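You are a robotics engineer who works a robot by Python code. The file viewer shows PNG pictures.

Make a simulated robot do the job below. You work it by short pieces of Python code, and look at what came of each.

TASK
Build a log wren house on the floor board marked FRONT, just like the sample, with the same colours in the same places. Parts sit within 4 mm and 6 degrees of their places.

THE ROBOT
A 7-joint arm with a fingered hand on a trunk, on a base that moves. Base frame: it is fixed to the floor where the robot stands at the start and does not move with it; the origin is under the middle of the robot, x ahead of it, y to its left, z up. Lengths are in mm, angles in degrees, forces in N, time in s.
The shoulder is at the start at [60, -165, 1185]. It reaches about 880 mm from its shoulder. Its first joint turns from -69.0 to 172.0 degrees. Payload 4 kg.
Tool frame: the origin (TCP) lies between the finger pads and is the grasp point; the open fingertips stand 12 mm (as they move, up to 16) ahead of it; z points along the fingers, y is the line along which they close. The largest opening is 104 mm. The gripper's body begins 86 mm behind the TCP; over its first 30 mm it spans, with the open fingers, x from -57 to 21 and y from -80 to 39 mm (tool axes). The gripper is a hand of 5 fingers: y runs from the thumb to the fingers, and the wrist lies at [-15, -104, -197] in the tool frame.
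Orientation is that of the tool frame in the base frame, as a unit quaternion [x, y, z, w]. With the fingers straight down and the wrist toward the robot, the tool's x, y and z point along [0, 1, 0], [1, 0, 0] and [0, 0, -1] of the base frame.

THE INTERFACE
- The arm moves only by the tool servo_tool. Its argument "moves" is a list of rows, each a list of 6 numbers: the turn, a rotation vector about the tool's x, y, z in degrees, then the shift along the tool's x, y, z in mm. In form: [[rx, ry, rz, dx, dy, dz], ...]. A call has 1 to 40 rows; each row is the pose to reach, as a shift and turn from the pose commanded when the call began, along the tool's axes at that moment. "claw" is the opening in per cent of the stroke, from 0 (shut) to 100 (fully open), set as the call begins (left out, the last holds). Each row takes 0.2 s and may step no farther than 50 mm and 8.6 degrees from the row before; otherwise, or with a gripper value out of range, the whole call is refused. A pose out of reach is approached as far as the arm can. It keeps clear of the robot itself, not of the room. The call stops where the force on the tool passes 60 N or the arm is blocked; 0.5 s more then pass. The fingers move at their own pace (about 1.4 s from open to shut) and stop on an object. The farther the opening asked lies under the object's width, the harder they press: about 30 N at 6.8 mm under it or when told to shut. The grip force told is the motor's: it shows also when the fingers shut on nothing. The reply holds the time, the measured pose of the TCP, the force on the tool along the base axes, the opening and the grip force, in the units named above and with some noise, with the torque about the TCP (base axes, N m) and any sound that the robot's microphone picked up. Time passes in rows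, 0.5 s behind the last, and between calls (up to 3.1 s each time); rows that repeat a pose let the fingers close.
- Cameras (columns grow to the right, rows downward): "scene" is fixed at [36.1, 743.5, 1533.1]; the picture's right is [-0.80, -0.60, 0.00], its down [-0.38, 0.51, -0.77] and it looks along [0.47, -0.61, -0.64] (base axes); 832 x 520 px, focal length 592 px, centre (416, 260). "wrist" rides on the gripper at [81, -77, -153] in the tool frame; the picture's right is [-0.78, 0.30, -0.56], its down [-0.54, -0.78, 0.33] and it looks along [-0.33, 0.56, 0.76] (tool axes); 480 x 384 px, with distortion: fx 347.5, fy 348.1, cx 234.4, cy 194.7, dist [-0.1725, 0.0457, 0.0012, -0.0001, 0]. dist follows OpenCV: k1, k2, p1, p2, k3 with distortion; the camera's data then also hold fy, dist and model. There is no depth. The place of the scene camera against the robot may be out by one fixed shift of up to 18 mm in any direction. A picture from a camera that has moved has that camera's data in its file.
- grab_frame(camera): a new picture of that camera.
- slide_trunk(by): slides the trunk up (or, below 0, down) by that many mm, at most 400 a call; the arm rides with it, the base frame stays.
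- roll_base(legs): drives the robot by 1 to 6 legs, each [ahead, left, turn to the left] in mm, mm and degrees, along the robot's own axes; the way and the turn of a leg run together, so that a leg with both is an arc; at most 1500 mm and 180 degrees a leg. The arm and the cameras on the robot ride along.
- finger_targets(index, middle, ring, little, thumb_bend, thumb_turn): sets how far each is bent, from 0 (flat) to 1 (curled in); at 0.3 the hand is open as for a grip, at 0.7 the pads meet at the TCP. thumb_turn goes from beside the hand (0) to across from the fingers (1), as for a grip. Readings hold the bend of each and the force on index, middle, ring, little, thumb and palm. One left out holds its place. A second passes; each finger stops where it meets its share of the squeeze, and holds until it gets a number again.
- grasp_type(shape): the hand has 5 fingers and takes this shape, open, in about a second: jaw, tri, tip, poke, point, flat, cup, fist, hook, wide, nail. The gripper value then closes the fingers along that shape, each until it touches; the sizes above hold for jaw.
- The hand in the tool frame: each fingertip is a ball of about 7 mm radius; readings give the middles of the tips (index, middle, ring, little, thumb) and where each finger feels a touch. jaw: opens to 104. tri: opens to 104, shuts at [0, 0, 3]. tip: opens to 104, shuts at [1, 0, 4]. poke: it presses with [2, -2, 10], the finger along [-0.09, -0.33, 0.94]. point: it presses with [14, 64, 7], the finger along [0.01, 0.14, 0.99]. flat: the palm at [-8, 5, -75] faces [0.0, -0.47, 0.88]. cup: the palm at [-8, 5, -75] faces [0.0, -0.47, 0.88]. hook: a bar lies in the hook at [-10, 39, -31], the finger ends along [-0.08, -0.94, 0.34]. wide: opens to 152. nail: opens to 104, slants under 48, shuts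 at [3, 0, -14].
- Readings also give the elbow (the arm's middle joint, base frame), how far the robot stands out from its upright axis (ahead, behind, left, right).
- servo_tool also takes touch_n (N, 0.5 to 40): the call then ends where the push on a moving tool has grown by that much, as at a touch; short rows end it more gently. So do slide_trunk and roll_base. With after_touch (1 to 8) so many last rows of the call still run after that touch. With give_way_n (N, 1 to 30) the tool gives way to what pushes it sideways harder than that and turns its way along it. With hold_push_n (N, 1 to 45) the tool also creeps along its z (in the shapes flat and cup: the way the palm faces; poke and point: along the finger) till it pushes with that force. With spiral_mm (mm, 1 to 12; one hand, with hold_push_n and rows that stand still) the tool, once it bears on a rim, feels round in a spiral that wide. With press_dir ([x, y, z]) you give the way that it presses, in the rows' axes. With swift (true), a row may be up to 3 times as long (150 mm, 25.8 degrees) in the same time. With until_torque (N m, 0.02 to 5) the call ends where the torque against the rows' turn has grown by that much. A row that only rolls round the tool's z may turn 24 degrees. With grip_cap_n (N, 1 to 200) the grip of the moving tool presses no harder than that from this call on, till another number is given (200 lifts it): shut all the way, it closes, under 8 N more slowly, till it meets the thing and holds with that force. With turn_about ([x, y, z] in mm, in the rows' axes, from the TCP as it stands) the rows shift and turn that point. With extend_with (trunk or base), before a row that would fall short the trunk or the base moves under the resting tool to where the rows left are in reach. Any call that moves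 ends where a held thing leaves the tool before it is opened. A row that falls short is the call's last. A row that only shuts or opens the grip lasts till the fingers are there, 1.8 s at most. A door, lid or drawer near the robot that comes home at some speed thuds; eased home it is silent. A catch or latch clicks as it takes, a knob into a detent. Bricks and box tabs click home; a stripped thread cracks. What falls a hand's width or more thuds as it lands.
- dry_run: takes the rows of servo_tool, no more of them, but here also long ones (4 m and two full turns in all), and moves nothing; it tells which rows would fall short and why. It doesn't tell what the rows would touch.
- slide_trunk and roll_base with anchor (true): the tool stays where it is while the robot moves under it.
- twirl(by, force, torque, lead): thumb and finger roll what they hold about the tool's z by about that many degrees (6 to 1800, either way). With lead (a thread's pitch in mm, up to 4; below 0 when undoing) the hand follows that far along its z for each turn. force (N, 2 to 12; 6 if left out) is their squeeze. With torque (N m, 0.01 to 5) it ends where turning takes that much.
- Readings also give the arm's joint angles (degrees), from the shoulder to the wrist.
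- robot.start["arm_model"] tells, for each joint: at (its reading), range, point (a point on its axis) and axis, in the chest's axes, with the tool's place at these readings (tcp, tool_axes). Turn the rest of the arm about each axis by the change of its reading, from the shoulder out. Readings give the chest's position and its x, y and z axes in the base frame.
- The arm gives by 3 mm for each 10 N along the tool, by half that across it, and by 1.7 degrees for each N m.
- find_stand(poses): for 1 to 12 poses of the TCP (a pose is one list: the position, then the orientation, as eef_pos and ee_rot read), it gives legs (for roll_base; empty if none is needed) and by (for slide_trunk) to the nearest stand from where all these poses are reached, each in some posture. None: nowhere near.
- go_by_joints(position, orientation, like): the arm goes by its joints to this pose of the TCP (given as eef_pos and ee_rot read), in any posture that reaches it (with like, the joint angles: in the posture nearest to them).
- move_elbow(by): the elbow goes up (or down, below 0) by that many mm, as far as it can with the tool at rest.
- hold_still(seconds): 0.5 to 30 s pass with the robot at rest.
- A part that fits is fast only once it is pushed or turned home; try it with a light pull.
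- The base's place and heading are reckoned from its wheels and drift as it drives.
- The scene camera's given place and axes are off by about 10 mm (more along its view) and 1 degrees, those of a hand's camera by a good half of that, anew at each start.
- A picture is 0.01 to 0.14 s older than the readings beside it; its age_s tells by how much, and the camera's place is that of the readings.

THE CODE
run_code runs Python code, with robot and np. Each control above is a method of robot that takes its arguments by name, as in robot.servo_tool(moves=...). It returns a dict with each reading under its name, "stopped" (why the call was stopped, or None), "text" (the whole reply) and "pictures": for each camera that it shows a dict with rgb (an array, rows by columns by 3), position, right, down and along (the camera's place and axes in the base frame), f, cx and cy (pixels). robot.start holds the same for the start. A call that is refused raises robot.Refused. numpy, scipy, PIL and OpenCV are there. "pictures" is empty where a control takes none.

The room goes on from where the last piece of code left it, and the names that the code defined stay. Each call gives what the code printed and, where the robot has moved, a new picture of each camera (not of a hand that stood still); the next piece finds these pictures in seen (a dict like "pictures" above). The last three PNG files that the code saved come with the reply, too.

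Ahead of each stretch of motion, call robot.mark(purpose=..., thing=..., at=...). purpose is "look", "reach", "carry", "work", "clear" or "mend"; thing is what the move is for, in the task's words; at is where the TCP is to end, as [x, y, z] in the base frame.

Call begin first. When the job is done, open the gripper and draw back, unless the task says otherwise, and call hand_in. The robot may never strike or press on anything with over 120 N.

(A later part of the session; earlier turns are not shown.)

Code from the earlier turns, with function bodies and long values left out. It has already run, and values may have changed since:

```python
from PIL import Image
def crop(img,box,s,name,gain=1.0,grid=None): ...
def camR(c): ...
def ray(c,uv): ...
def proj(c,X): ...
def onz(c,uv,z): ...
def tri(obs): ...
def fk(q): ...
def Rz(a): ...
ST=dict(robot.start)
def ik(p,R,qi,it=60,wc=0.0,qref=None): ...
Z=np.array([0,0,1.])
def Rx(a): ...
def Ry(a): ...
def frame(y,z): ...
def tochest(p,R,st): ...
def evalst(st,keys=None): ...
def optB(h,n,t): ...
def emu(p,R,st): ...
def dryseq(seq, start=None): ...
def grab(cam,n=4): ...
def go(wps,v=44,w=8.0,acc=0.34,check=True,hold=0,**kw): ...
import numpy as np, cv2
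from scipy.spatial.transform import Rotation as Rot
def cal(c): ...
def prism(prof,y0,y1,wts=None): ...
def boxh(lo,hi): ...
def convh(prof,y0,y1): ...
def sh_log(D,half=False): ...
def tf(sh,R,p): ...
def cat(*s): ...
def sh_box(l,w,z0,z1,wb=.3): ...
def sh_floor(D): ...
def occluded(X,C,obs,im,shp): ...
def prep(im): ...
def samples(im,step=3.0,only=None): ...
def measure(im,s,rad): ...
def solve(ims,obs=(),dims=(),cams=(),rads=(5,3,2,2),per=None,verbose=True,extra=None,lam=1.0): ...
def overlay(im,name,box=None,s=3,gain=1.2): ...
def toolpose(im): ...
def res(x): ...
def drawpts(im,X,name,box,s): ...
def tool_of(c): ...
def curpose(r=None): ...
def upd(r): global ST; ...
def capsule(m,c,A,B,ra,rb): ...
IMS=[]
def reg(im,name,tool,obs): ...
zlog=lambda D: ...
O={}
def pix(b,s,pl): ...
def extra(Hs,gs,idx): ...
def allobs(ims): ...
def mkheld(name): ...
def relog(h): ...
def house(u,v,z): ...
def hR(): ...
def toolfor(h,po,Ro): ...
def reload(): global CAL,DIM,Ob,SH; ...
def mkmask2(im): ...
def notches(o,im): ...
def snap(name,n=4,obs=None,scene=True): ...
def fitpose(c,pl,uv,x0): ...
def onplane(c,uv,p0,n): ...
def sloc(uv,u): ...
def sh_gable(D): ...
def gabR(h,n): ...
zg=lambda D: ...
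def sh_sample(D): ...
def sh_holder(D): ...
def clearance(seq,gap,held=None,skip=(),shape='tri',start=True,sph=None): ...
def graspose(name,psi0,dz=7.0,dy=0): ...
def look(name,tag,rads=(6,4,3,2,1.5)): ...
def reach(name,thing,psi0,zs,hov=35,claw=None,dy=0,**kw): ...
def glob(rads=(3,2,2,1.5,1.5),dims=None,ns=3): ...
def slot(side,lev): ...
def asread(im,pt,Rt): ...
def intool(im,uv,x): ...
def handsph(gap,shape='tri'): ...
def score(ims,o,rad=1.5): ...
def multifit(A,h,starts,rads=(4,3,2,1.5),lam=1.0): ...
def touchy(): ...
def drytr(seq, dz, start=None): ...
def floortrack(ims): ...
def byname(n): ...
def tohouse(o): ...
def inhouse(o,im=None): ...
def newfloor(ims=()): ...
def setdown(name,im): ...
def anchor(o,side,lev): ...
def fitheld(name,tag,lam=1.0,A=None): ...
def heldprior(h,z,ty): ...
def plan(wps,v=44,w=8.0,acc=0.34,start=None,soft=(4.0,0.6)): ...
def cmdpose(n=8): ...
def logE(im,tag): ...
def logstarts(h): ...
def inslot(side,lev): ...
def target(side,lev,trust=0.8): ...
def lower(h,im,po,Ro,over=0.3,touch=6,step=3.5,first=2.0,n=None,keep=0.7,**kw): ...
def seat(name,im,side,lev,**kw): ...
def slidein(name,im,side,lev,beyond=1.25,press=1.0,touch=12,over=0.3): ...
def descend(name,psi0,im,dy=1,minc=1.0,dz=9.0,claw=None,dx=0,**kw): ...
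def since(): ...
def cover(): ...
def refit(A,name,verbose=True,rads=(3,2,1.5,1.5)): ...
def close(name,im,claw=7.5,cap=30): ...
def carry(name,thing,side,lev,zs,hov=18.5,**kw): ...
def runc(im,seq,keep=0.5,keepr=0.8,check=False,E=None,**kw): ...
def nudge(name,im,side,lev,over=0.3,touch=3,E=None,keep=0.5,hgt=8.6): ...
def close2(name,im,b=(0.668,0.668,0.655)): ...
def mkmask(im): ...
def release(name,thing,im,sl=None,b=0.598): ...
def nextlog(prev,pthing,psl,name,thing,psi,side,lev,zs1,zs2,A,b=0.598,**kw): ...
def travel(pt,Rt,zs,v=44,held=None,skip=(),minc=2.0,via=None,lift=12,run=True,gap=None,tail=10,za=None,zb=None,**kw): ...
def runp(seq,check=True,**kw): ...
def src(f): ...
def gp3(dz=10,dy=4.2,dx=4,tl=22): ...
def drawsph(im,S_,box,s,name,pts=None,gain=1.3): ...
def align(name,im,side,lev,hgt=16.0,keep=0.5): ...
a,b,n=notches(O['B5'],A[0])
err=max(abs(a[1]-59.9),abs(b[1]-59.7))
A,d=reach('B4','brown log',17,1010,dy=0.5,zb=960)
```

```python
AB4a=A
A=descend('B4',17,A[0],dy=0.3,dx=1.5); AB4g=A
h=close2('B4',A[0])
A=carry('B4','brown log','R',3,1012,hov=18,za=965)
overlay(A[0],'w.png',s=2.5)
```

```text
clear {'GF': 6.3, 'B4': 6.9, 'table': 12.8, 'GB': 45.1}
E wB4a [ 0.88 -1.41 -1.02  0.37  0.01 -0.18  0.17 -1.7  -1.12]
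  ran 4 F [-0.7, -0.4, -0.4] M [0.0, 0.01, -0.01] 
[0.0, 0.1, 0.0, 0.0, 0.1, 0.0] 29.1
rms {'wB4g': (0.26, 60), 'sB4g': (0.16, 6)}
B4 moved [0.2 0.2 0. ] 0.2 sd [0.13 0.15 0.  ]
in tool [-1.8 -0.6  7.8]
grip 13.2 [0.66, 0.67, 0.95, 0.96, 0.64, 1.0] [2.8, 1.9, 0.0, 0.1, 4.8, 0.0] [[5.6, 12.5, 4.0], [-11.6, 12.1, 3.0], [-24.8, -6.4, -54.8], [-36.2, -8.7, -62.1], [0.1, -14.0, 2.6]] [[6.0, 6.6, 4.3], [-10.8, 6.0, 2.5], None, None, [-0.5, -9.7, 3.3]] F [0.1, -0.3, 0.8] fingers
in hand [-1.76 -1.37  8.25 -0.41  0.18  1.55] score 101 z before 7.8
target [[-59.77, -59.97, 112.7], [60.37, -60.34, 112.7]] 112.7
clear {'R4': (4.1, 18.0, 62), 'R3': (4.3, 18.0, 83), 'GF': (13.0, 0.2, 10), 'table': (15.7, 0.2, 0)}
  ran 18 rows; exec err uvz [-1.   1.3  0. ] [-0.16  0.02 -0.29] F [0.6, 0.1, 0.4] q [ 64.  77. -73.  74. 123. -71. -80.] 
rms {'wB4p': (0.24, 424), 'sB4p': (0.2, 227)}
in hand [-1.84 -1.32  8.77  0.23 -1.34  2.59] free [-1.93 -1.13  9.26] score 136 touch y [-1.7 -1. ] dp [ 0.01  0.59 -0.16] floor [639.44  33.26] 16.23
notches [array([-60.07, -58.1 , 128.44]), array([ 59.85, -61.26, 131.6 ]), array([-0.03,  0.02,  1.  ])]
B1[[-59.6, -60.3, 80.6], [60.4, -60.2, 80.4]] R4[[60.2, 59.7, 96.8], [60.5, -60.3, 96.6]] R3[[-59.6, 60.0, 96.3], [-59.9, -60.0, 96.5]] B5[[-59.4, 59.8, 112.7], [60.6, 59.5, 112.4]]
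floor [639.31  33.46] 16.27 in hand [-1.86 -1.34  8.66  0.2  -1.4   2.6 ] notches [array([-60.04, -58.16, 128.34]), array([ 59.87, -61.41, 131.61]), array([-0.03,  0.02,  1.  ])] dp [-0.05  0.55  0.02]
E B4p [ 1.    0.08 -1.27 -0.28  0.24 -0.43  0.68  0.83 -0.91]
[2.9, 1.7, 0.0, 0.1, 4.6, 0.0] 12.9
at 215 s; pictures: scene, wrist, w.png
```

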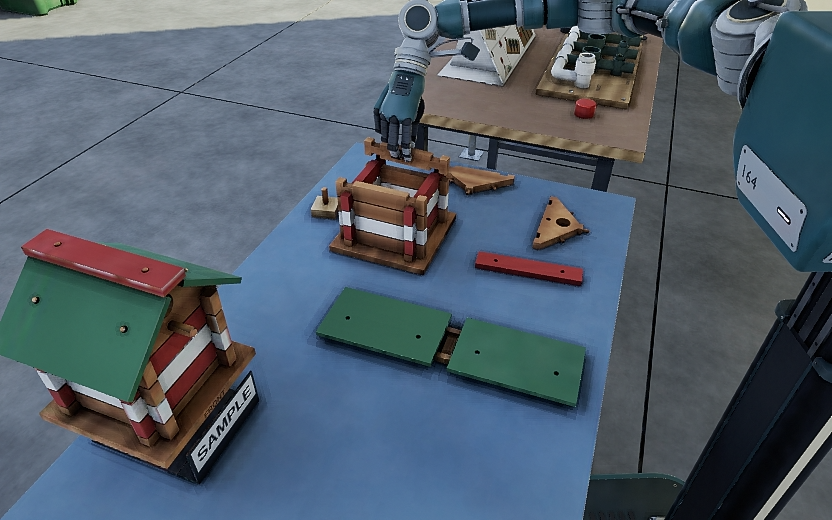

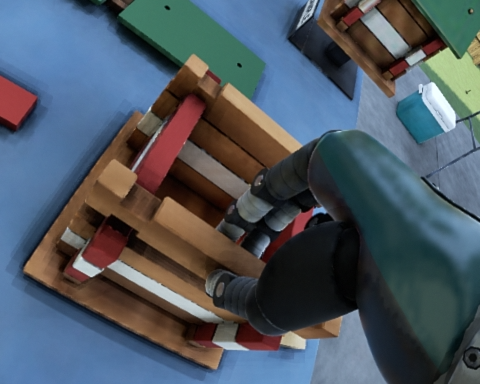

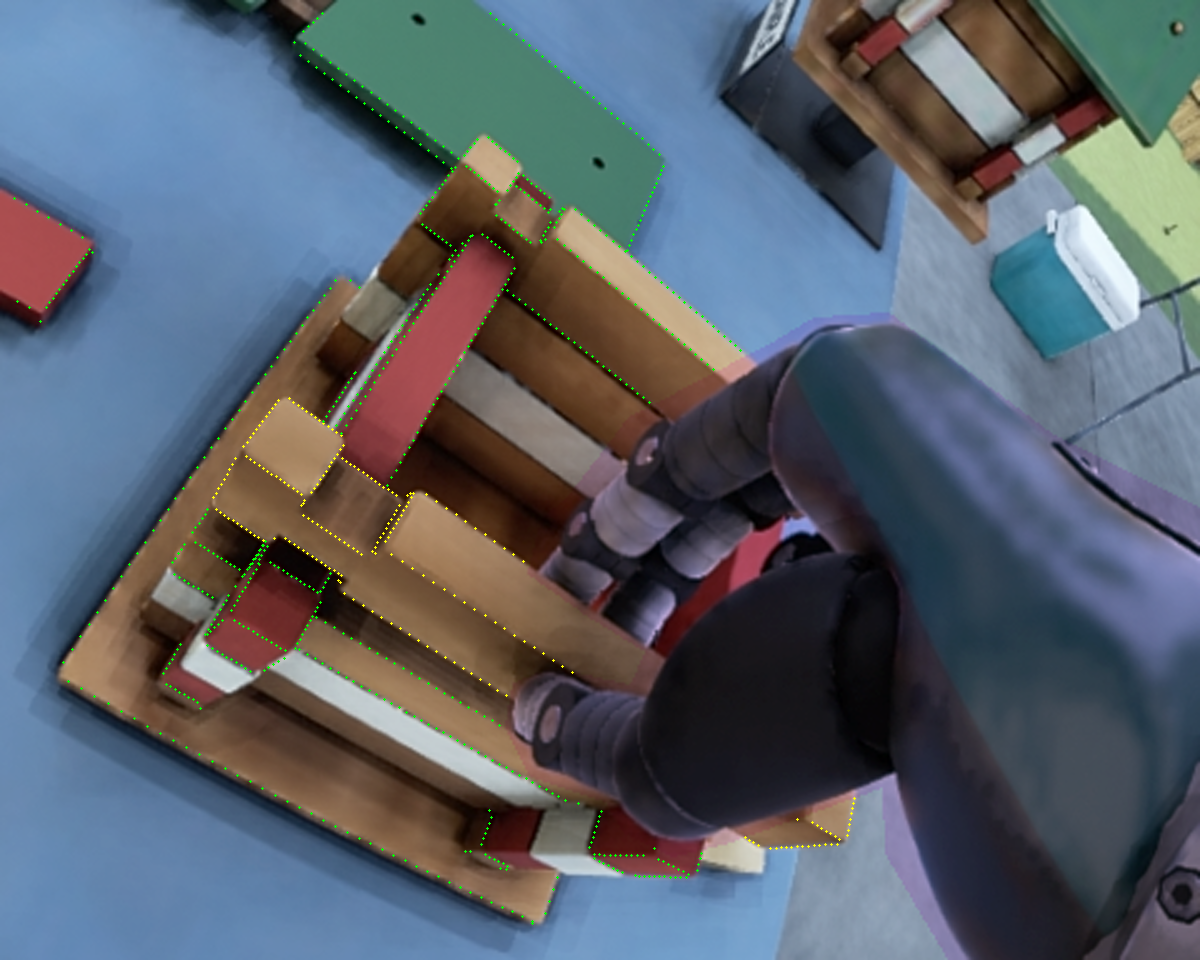

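```python
A=align('B4',A[0],'R',3,hgt=16.0)
a,b,n=notches(O['B4'],A[0])
err=max(abs(a[1]+60),abs(b[1]+60.3)); print(err)
if err<2:
    A,e=seat('B4',A[0],'R',3,touch=2.5,keep=0.4,first=0.3,step=3); print(e,ST['finger forces'])
overlay(A[0],'w.png',s=2.5)
```

```text
target [[-59.89, -59.96, 112.7], [60.39, -60.23, 112.7]] 112.6
  ran 2 F [0.6, -0.3, -0.1] M [-0.02, -0.01, 0.0] 
rms {'wB4p': (0.22, 449), 'sB4p': (0.2, 228)}
in hand [-1.84 -1.36  8.62  0.14 -1.44  2.6 ] free [-1.93 -1.2   9.01] score 135 touch y [-1.7 -1.  -1.7] dp [ 1.24 -1.31 -0.24] floor [639.56  33.14] 16.29
notches [array([-59.25, -60.6 , 128.41]), array([ 60.75, -60.2 , 129.01]), array([-0.01, -0.  ,  1.  ])]
B1[[-59.7, -60.6, 80.4], [60.3, -60.4, 80.3]] R4[[60.2, 59.7, 96.7], [60.6, -60.3, 96.3]] R3[[-59.6, 60.0, 96.2], [-60.0, -60.0, 96.3]] B5[[-59.4, 59.8, 112.6], [60.6, 59.5, 112.4]]
floor [639.38  33.41] 16.3 in hand [-1.83 -1.39  8.55  0.12 -1.41  2.59] notches [array([-59.28, -60.73, 128.4 ]), array([ 60.72, -60.28, 128.99]), array([-0., -0.,  1.])] dp [ 1.11 -1.52 -0.07]
E B4q [ 1.23 -0.28 -1.03 -0.2  -0.08  0.03  1.15 -2.18 -2.48]
0.7279229041005664
target [[-59.96, -59.97, 112.7], [60.46, -60.27, 112.7]] 112.5
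  ran 8 F [0.0, -0.1, 1.6] M [-0.02, -0.04, -0.04] 
rms {'wB4d': (0.22, 435), 'sB4d': (0.2, 222)}
in hand [-1.84 -1.23  8.79  0.33 -1.34  2.5 ] free [-1.85 -1.24  8.74] score 126 touch y [-1.7 -1.  -1.7 -1. ] dp [ 0.06  0.04 -0.13] floor [639.38  33.57] 16.37
notches [array([-59.56, -59.65, 112.26]), array([ 60.44, -60.39, 112.14]), array([0., 0., 1.])]
E B4d [ 1.09  0.39 -0.39 -0.01 -0.06 -0.2   1.09  0.18 -0.65]
above seat -0.3 -0.4
-0.2910157402371851 [2.9, 2.0, 0.1, 0.1, 5.1, 0.0]
at 218 s; pictures: scene, wrist, w.png
```

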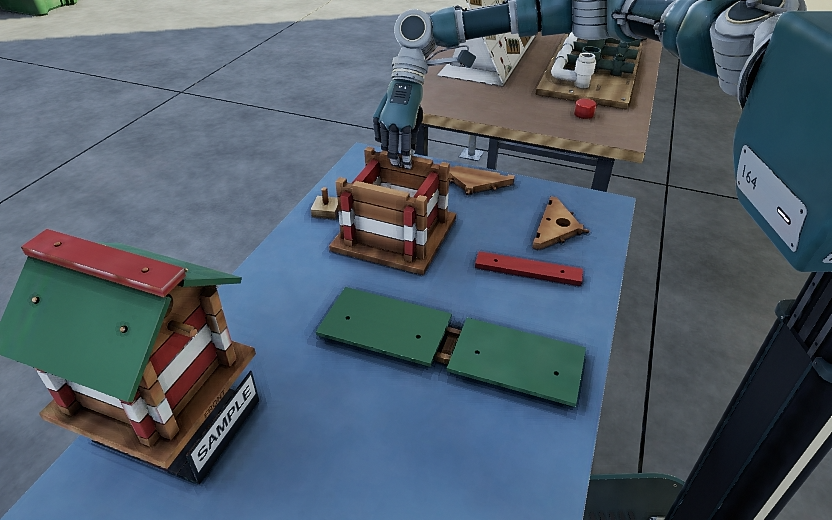

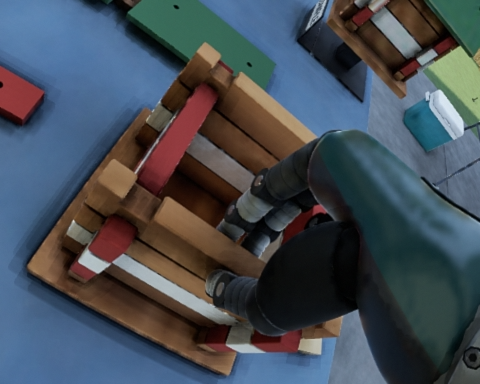

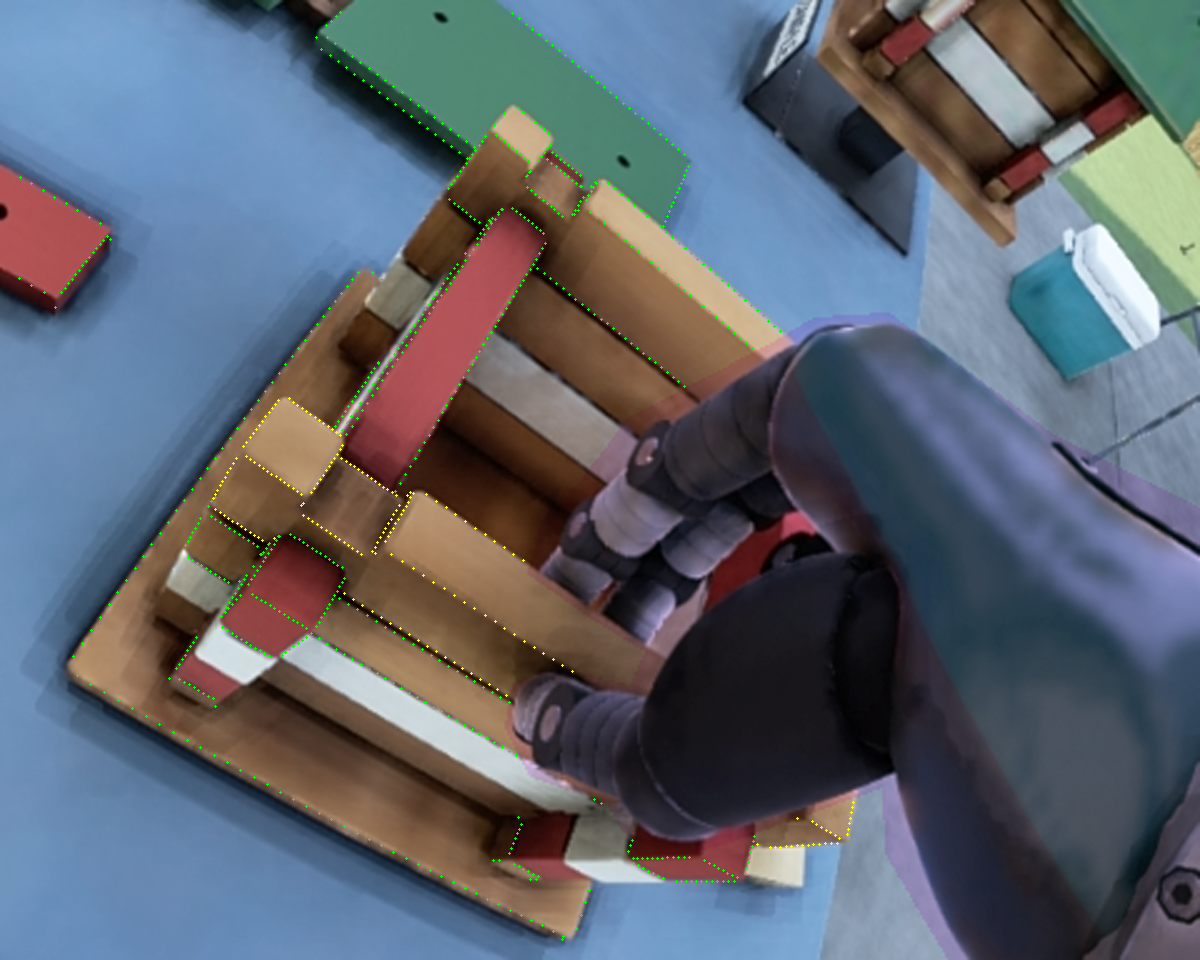

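```python
print(type(IMS), len(IMS))
L=IMS if isinstance(IMS,list) else list(IMS.values())
def views(pt,minpx=20):
    out=[]
    for im in L:
        if im['cam']!='wrist': continue
        c=cal(im); d=(np.array(pt)-c['position'])@camR(c).T
        if d[2]<=0 or d[0]**2+d[1]**2>1.0*d[2]**2: continue
        u,v=proj(c,np.array([pt],float))[0]
        if minpx<u<480-minpx and minpx<v<384-minpx and im['mask'][int(v),int(u)]==0: out.append((round(float(np.linalg.norm(d))),im['name'],int(u),int(v)))
    return sorted(out)
for k in ('GF','GB'):
    p,R=O[k].pose(); print(k,R.round(2)); print(' apex',views(p+R@[0,0,80])[:8]); print(' mid',views(p+R@[0,0,30])[:8])
print('holder',views([794,61,860])[:12])
ps,Rs=O['sample'].pose(); print('sample perch',views(ps+Rs@[-85,0,126])[:12]); print('sample roof',views(ps+Rs@[0,-52,167])[:12])
```

```text
<class 'list'> 189
GF [[ 0.28  0.   -0.96]
 [-0.96  0.   -0.28]
 [ 0.    1.    0.  ]]
 apex []
 mid [(176, 'wB4g', 92, 337), (177, 'wB4c', 94, 337), (208, 'wB4a', 71, 334)]
GB [[-0.94  0.   -0.35]
 [-0.35  0.    0.94]
 [ 0.    1.    0.  ]]
 apex [(286, 'wB4g', 276, 123), (287, 'wB4c', 276, 124), (306, 'wB4a', 247, 139), (504, 'wR2c', 409, 130), (505, 'wR2g', 408, 130), (515, 'wR2a', 386, 139)]
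 mid [(536, 'wR2c', 428, 151), (536, 'wR2g', 428, 151), (546, 'wR2a', 407, 158)]
holder [(300, 'wW1p', 232, 181), (336, 'wup1', 202, 203), (357, 'wR2d', 294, 71), (357, 'wR2e', 297, 73), (357, 'wR2r', 295, 74), (367, 'wR2p', 282, 85), (372, 'wW2r', 271, 87), (373, 'wW2d', 271, 87), (386, 'wR3d', 254, 103), (386, 'wR3r', 255, 103), (386, 'wW2p', 263, 101), (389, 'wR3p', 234, 97)]
sample perch []
sample roof []
at 218 s; pictures: none, as the robot has not moved
```

```python
def plane_view(im,p,ex,ey,x0,x1,y0,y1,s,gain=1.2,grid=10):
    c=cal(im); xs=x0+(np.arange(int((x1-x0)*s))+.5)/s; ys=y1-(np.arange(int((y1-y0)*s))+.5)/s
    X,Y=np.meshgrid(xs,ys); P_=p+X.reshape(-1,1)*ex+Y.reshape(-1,1)*ey
    uv=proj(c,P_).astype(np.float32); q=(P_-c['position'])@camR(c).T; uv[(q[:,2]<=0)|((q[:,0]**2+q[:,1]**2)>1.4*q[:,2]**2)]=-100
    a=cv2.remap(im['rgb'],uv[:,0].reshape(X.shape),uv[:,1].reshape(X.shape),cv2.INTER_CUBIC); a=np.clip(255*(a/255.)**(1/gain),0,255).astype(np.uint8)
    if grid:
        ov=a.copy()
        for x in range(int(np.ceil(x0/grid))*grid,int(x1),grid):
            r=int((x-x0)*s); cv2.line(ov,(r,0),(r,a.shape[0]),(255,255,0),1)
            for b in(a,ov): cv2.putText(b,str(x),(r+1,11),0,0.35,(255,255,0),1)
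        for y in range(int(np.ceil(y0/grid))*grid,int(y1),grid):
            r=int((y1-y)*s); cv2.line(ov,(0,r),(a.shape[1],r),(255,255,0),1)
            for b in(a,ov): cv2.putText(b,str(y),(1,r-1),0,0.35,(255,255,0),1)
        a=cv2.addWeighted(a,.75,ov,.25,0)
    return a
def save(arrs,name,ax=0):
    m=max(a.shape[1-ax] for a in arrs)
    arrs=[np.pad(a,((0,0 if ax==0 else m-a.shape[0]),(0,m-a.shape[1] if ax==0 else 0),(0,0))) for a in arrs]
    Image.fromarray(np.concatenate(arrs,ax)).save(name)
p,R=O['GF'].pose()
save([plane_view(byname('wB4a'),p+8*Z,R[:,0],R[:,2],-95,95,-8,100,6),plane_view(A[1],p+8*Z,R[:,0],R[:,2],-95,95,-8,100,6)],'a.png')
p,R=O['GB'].pose()
save([plane_view(byname('wB4a'),p,R[:,0],R[:,2],-95,95,-8,105,6),plane_view(A[1],p,R[:,0],R[:,2],-95,95,-8,105,6)],'b.png')
def cr(im,box,s,gain=1.3): crop(im['rgb'],box,s,'t.png',gain=gain,grid=10); return np.array(Image.open('t.png'))
save([cr(byname('wup1'),(150,150,260,260),5),cr(byname('wW1p'),(180,130,290,240),5),cr(A[1],(300,180,350,230),11)],'c.png',1)
```

```text
at 218 s; pictures: b.png, t.png, c.png
```

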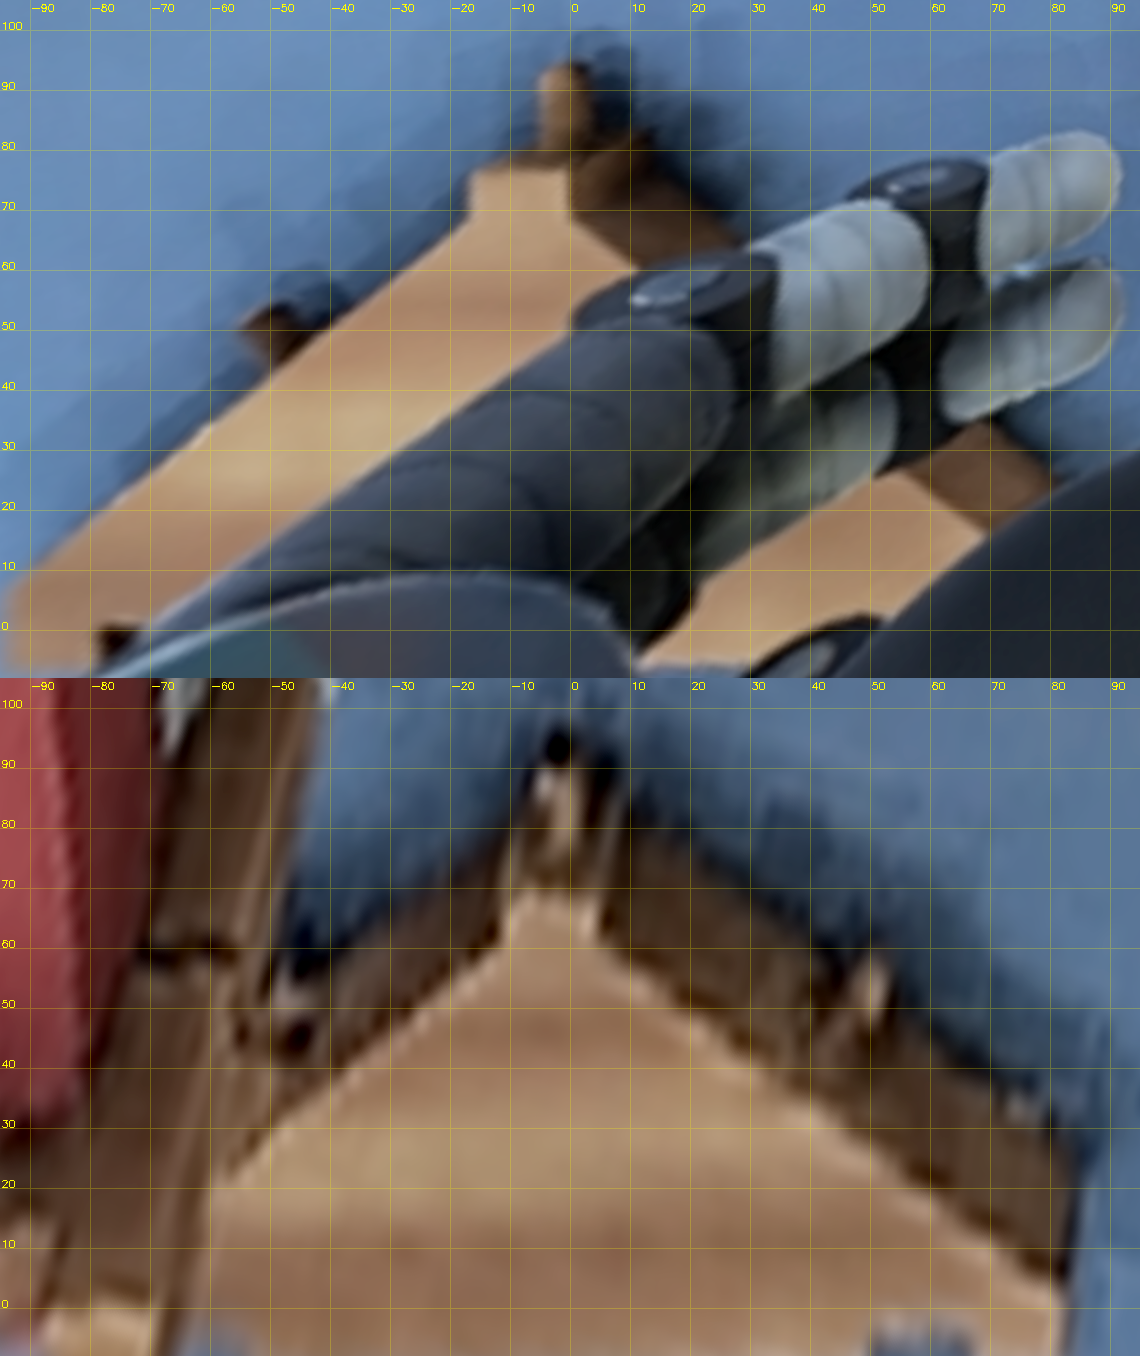

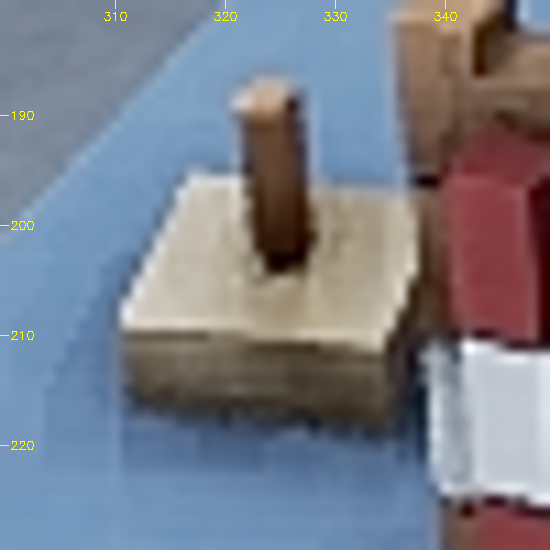

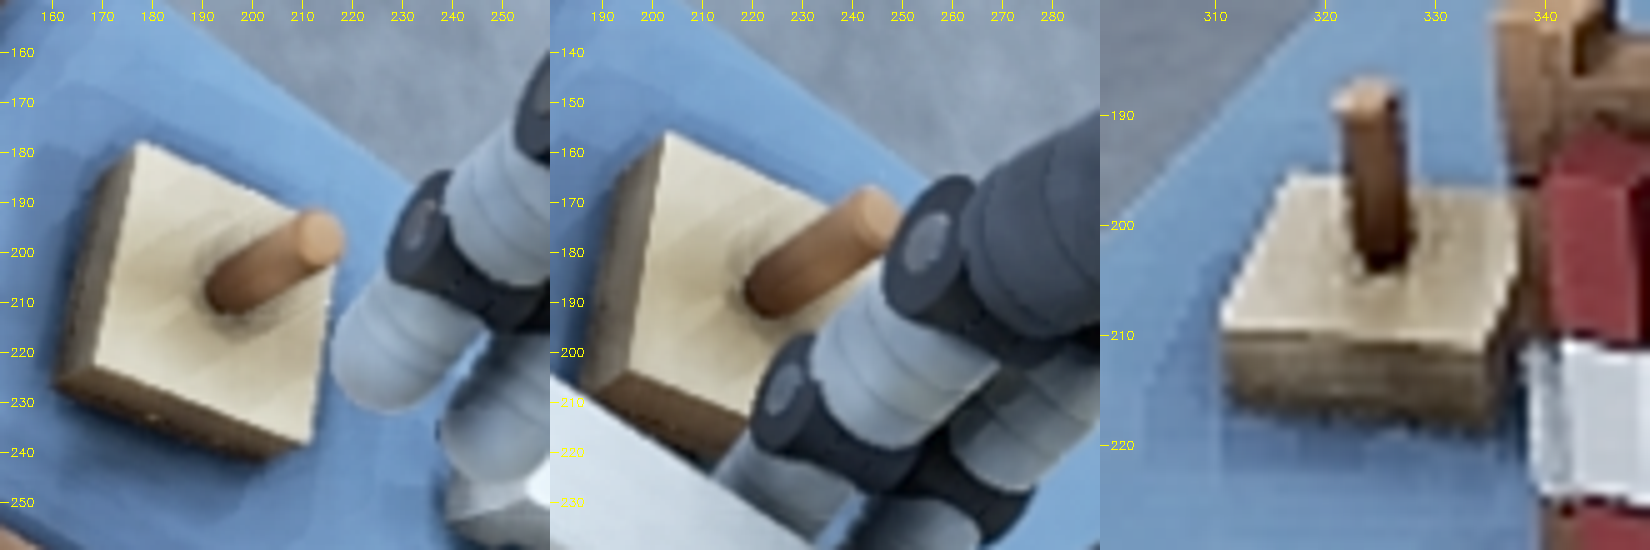

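View a.png

```text
The path a.png is not an absolute path, it should start with `/`. Maybe you meant /a.png?
```

```python
def cr(im,box,s,gain=1.3): 
    crop(im['rgb'],box,s,'/tmp/t.bmp',gain=gain,grid=10); return np.array(Image.open('/tmp/t.bmp'))
S16=grab('scene',24)
p,R=O['GF'].pose()
save([plane_view(byname('wB4a'),p+8*Z,R[:,0],R[:,2],-95,95,-8,100,6),plane_view(A[1],p+8*Z,R[:,0],R[:,2],-95,95,-8,100,6)],'a.png')
save([cr(S16,(0,215,270,430),6,1.5)],'b.png')
save([cr(S16,(435,150,600,260),9,1.3)],'c.png')
```

```text
at 218 s; pictures: a.png, b.png, c.png
```

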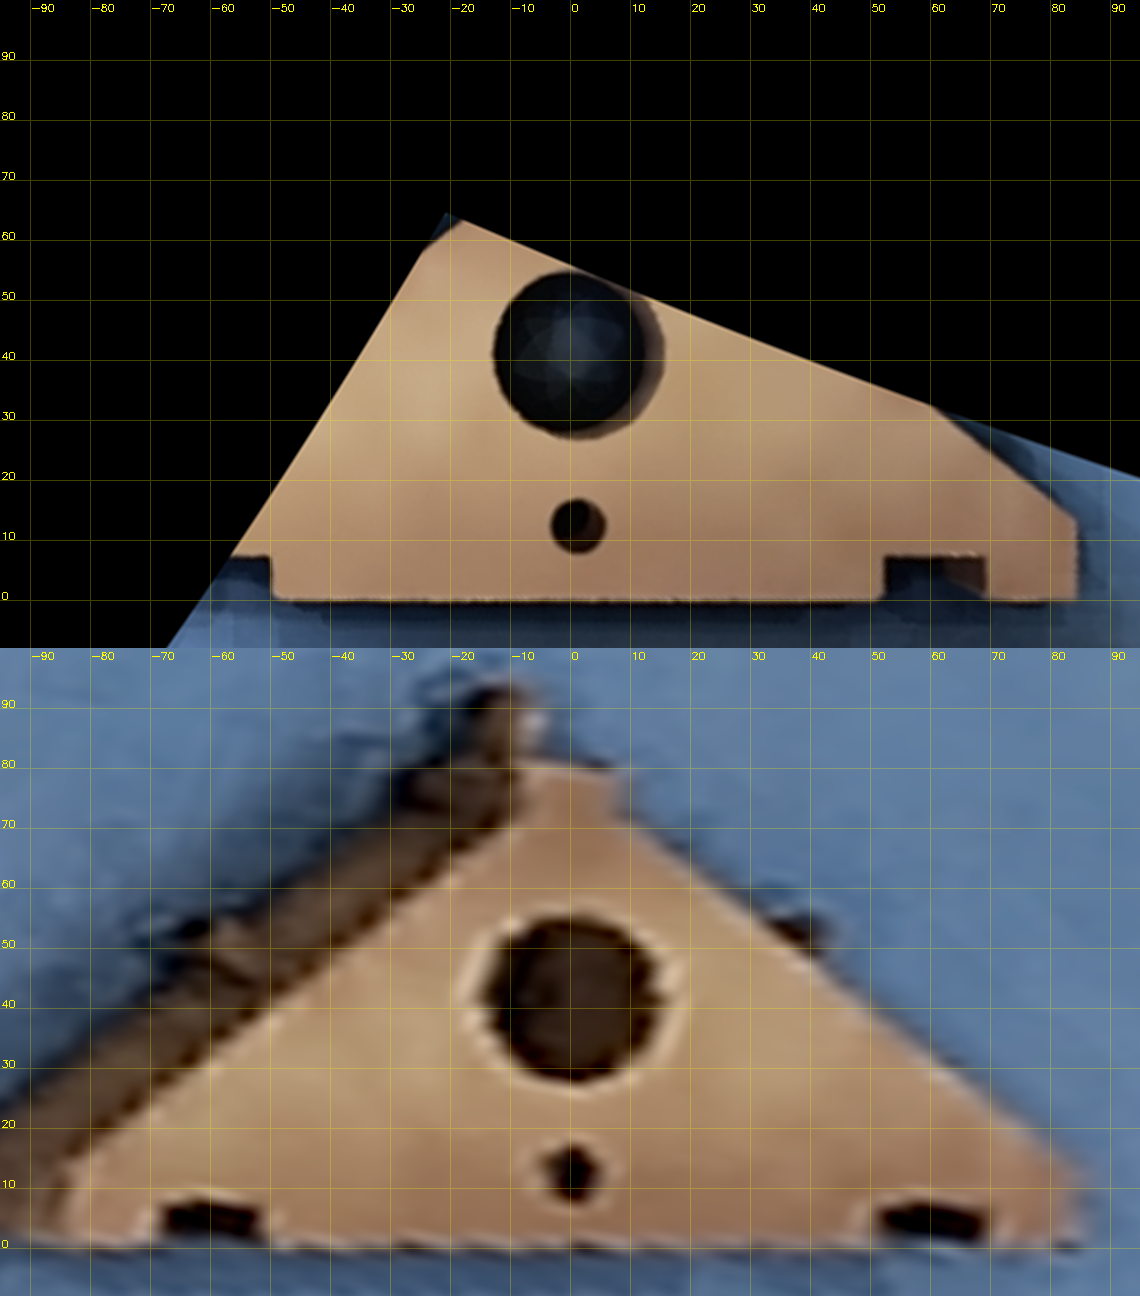

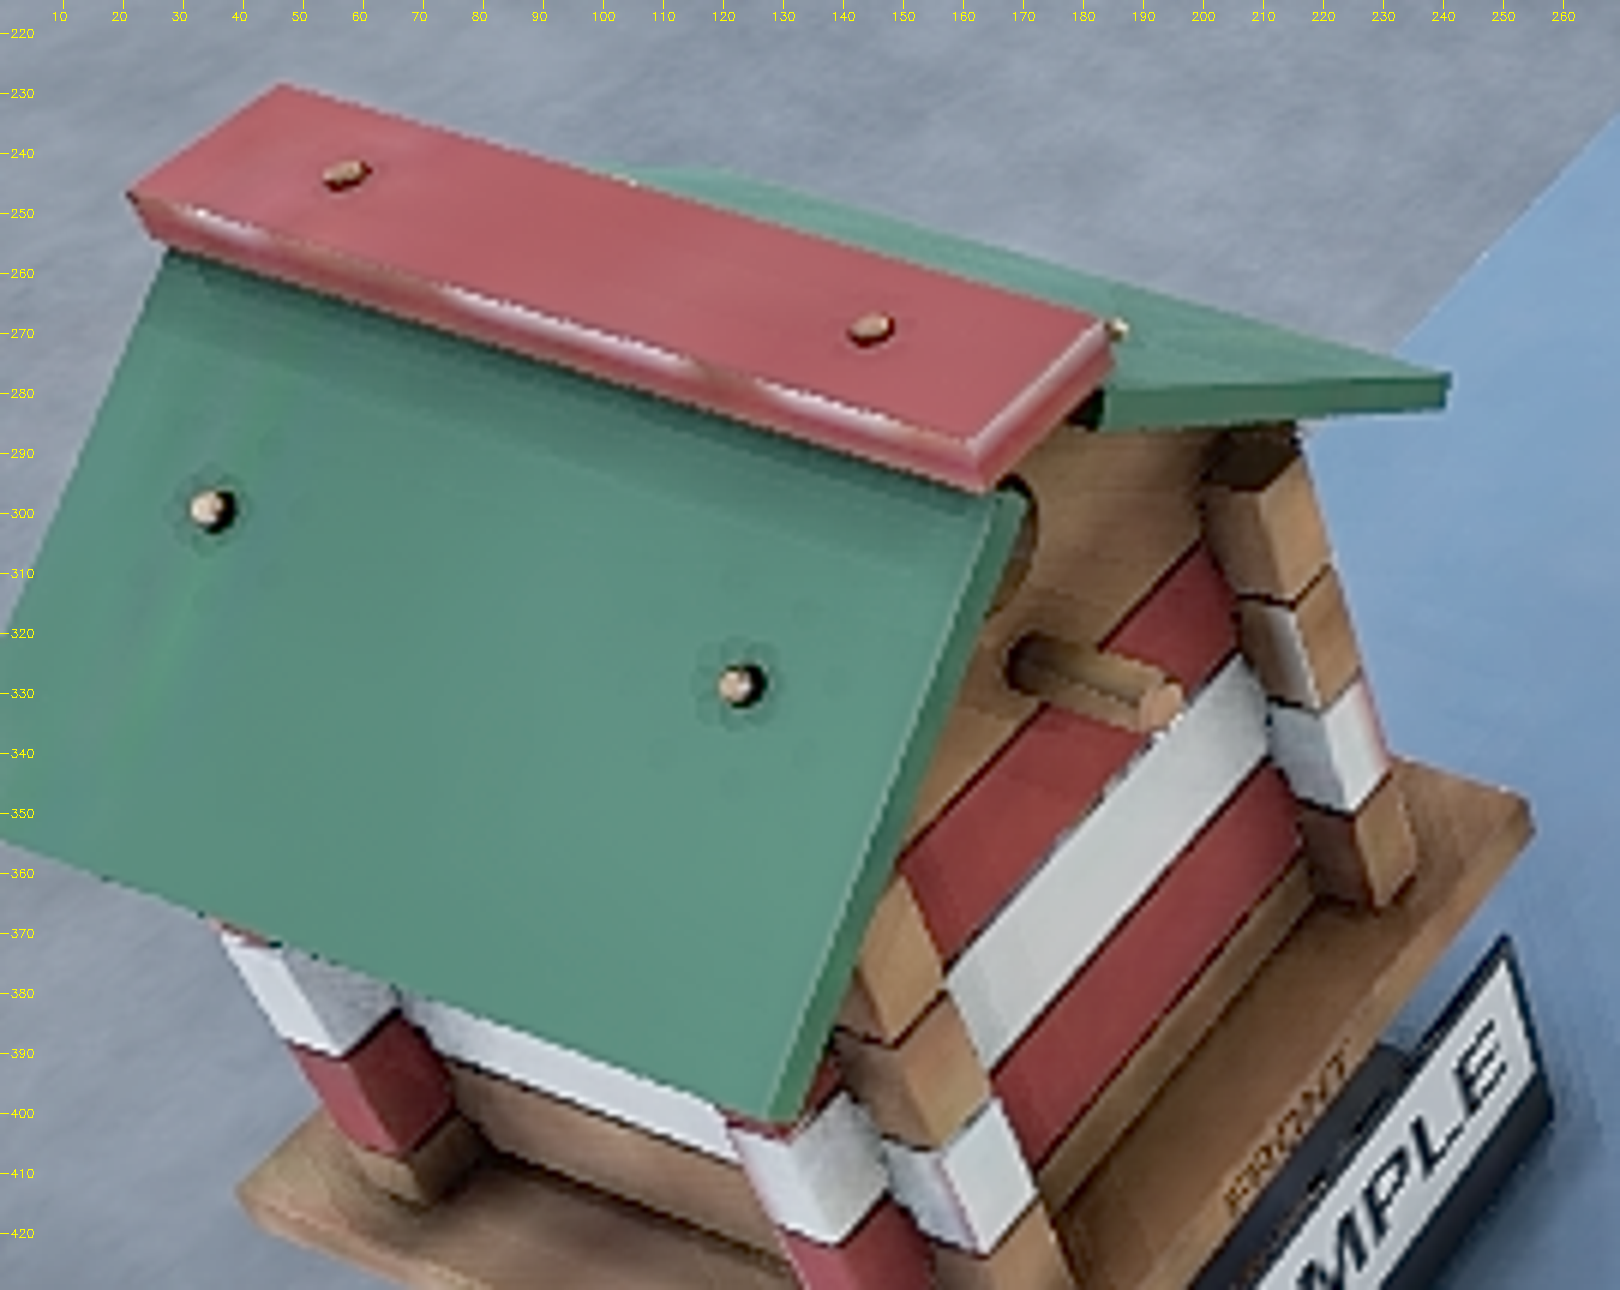

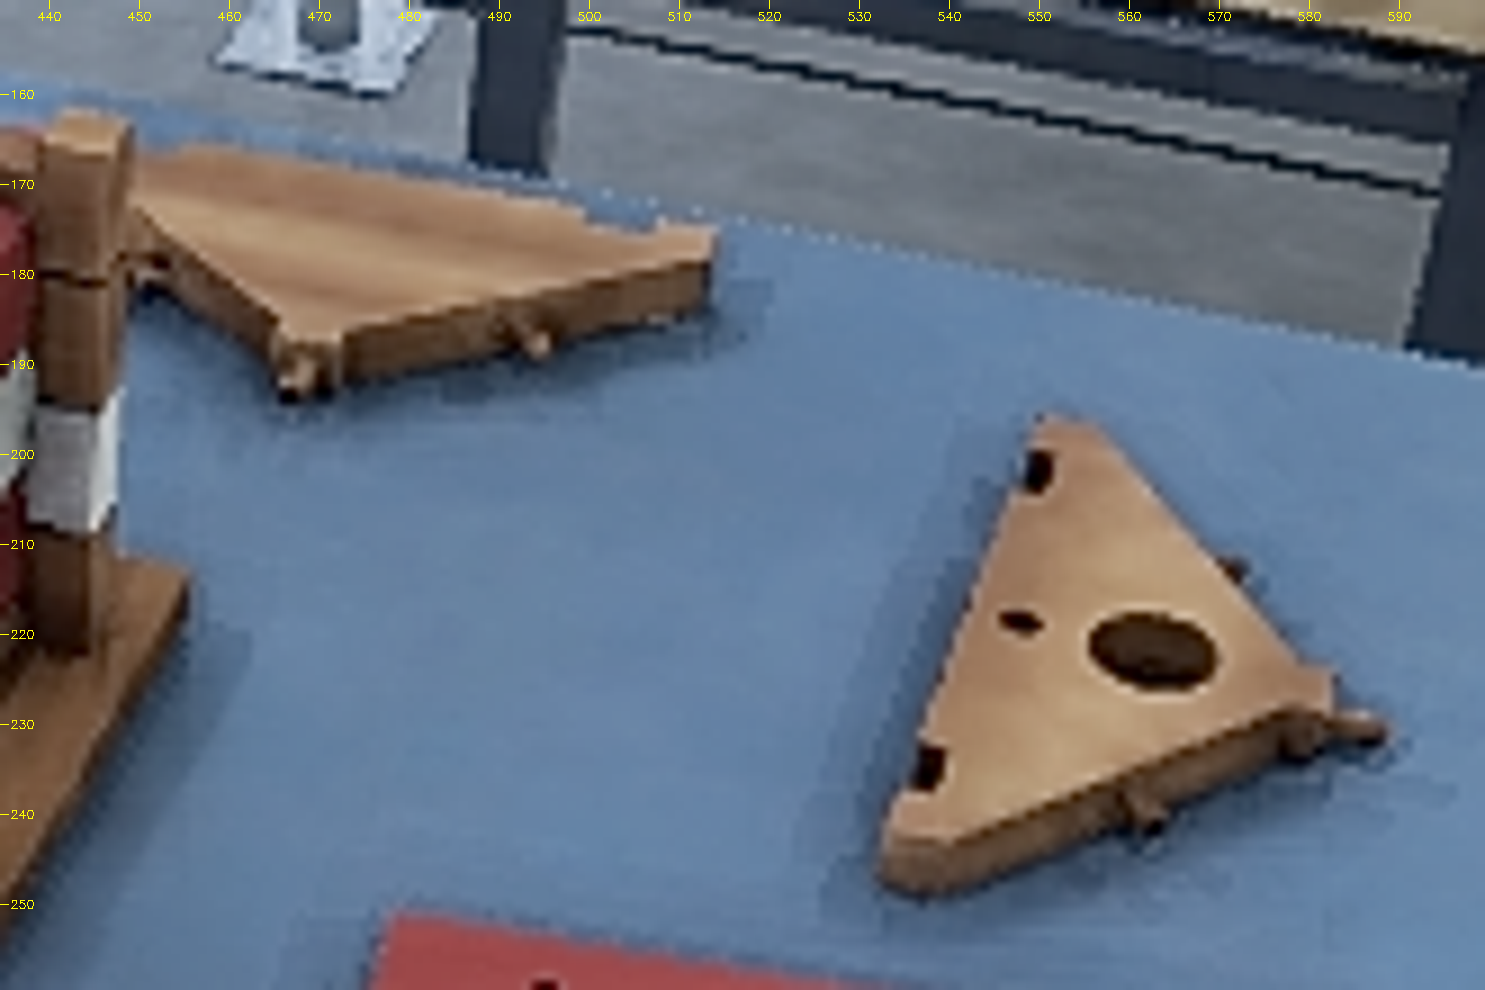

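```python
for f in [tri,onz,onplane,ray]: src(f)
w1=byname('wup1'); w2=byname('wW1p'); s1=A[1]
print(tri([(cal(w1),(213.4,196.6)),(cal(s1),(323.6,188.3))]) if False else '')
def tri2(obs):
    M=np.zeros((3,3));b=np.zeros(3);L_=[]
    for im,uv in obs:
        c=cal(im); p=onz(c,uv,800.); p=np.array(p).ravel(); d=p-c['position']; d/=np.linalg.norm(d); w=1/np.linalg.norm(p-c['position'])**2*c['f']**2
        Pm=np.eye(3)-np.outer(d,d); M+=w*Pm; b+=w*Pm@c['position']; L_.append((c['position'],Pm))
    x=np.linalg.solve(M,b); return x,[round(float(np.linalg.norm(Pm@(x-o))),2) for o,Pm in L_]
print(tri2([(w1,(213.0,196.7)),(s1,(323.4,188.3)),(w2,(243.5,172.3))]))
print(tri2([(w1,(195.5,206.8)),(s1,(324.6,202)),(w2,(223.7,186.7))]))
pc=np.array([795,61,838.])
out=[]
for im in (w1,w2,byname('wR2p'),byname('wW2p'),s1):
    c=cal(im); d=pc-c['position']; ex=np.cross(d,Z); ex/=np.linalg.norm(ex)
    out.append(plane_view(im,pc,ex,Z,-15,15,-20,50,10,grid=5))
save(out,'a.png',1)
p,R=O['GF'].pose()
save([plane_view(byname(n),p+8*Z+12.5*R[:,2],R[:,0],R[:,2],-10,10,-10,10,25,gain=2.2,grid=2) for n in('wB4a','wB4g','wB4c')],'b.png',1)
for n in('wB4a','wB4g'): print(R.T@(cal(byname(n))['position']-p))
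```

```text
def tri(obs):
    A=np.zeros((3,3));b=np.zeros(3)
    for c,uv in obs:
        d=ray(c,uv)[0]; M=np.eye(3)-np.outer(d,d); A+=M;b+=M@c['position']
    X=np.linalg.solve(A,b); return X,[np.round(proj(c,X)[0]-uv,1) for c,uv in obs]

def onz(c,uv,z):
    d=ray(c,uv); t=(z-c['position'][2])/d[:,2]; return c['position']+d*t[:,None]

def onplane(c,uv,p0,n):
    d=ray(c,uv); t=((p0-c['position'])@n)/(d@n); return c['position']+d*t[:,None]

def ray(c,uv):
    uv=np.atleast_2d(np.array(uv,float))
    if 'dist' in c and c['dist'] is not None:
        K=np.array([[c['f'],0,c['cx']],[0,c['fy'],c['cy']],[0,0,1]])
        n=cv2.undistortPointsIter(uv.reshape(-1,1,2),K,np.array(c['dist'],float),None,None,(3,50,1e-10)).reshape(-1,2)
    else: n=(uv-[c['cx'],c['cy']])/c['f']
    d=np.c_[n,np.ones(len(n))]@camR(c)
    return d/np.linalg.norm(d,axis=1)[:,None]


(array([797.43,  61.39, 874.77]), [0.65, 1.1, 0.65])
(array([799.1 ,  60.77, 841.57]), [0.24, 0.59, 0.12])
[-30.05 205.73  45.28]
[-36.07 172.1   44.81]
at 218 s; pictures: a.png, b.png
```

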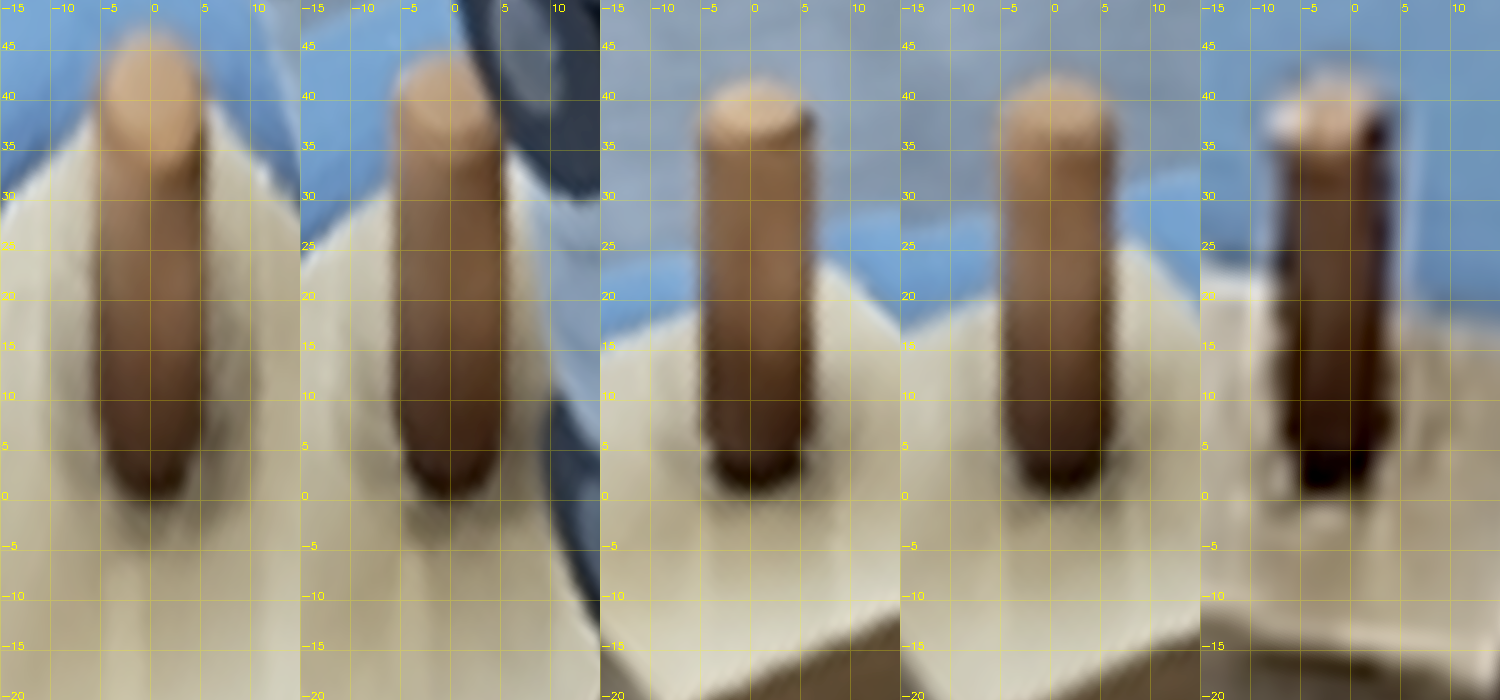

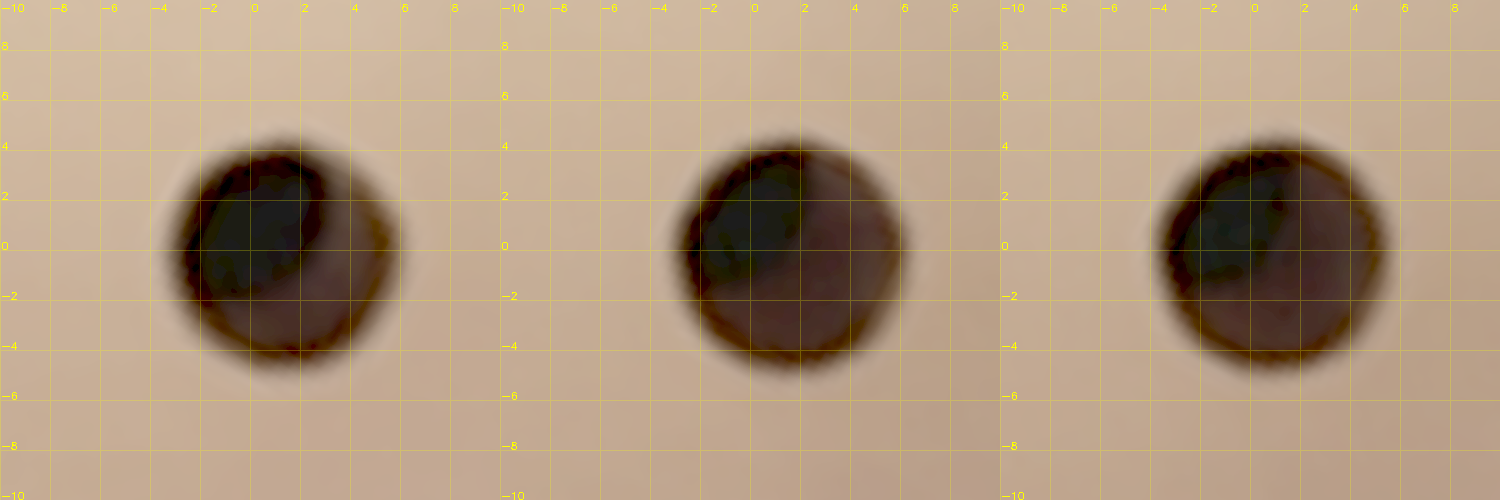

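```python
am=robot.start['arm_model']; print([j['range'] for j in am['joints']] if 'joints' in am else am.keys())
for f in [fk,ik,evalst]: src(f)
TIP=np.array([1,0,3.7])
def gab_pick(name,t,hc=76.3,yc=1.5):
    p,R=O[name].pose(); Rt=optB(R[:,2],Z,t); return p+hc*R[:,2]+yc*Z-Rt@TIP,Rt
def gab_arc(name,t,a,hc=76.3,yc=1.5):
    p,R=O[name].pose(); pt,Rt=gab_pick(name,t,hc,yc); piv=p-8*Z; ax=np.cross(R[:,2],Z); Q=Rot.from_rotvec(ax*a,degrees=True).as_matrix()
    return piv+Q@(pt-piv),Q@Rt
def gab_place(side,t,hc=76.3):
    Rt=optB(Z,-hR()[:,0],90-t) if False else optB(Z,-hR()[:,0],t); return house(60 if side=='B' else -60,0,113.7+hc)-Rt@TIP,Rt
p0,R0=curpose()
for t in (30,45,55):
    pp,Rp=gab_pick('GB',t); pl,Rl=gab_place('B',t)
    seq=[(p0+[0,0,60],R0),((p0+pp)/2+[0,0,110],Rot.from_rotvec(.5*Rot.from_matrix(Rp@R0.T).as_rotvec()).as_matrix()@R0),(pp+[0,0,60],Rp),(pp,Rp)]+[gab_arc('GB',t,a) for a in (30,60,90)]
    q,Rq=seq[-1]; seq+=[(q+[0,0,130],Rq),((q+pl)/2+[0,0,100],Rz(-47)@Rq),(pl+[0,0,30],Rl),(pl,Rl)]
    print(t,dryseq(seq)['text'][:500].split('fingertips')[0])
```

```text
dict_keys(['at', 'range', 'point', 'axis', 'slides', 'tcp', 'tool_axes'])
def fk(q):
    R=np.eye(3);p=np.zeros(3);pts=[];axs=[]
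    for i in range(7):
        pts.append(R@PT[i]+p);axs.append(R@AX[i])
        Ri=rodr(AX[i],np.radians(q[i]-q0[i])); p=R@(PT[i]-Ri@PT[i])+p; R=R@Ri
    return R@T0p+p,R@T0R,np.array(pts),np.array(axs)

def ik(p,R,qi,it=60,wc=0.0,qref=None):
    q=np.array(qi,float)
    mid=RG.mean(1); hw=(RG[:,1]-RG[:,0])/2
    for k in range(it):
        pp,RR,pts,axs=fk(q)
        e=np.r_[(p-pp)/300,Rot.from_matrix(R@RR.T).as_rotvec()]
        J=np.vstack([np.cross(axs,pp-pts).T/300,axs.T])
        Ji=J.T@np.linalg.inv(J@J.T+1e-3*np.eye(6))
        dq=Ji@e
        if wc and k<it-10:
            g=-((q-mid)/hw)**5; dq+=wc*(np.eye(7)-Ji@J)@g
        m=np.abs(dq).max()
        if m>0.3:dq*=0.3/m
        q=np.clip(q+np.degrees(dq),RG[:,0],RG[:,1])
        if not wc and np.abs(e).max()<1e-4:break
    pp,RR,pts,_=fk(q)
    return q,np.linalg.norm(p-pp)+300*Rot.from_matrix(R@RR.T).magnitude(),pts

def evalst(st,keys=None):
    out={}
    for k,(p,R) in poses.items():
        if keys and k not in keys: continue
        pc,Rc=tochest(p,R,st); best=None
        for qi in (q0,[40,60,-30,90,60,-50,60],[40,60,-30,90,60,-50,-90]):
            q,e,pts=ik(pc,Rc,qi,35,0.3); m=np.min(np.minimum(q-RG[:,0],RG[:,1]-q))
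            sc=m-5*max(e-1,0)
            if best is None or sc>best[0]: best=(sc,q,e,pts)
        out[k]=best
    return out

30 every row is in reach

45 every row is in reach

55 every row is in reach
at 218 s; pictures: scene, wrist
```

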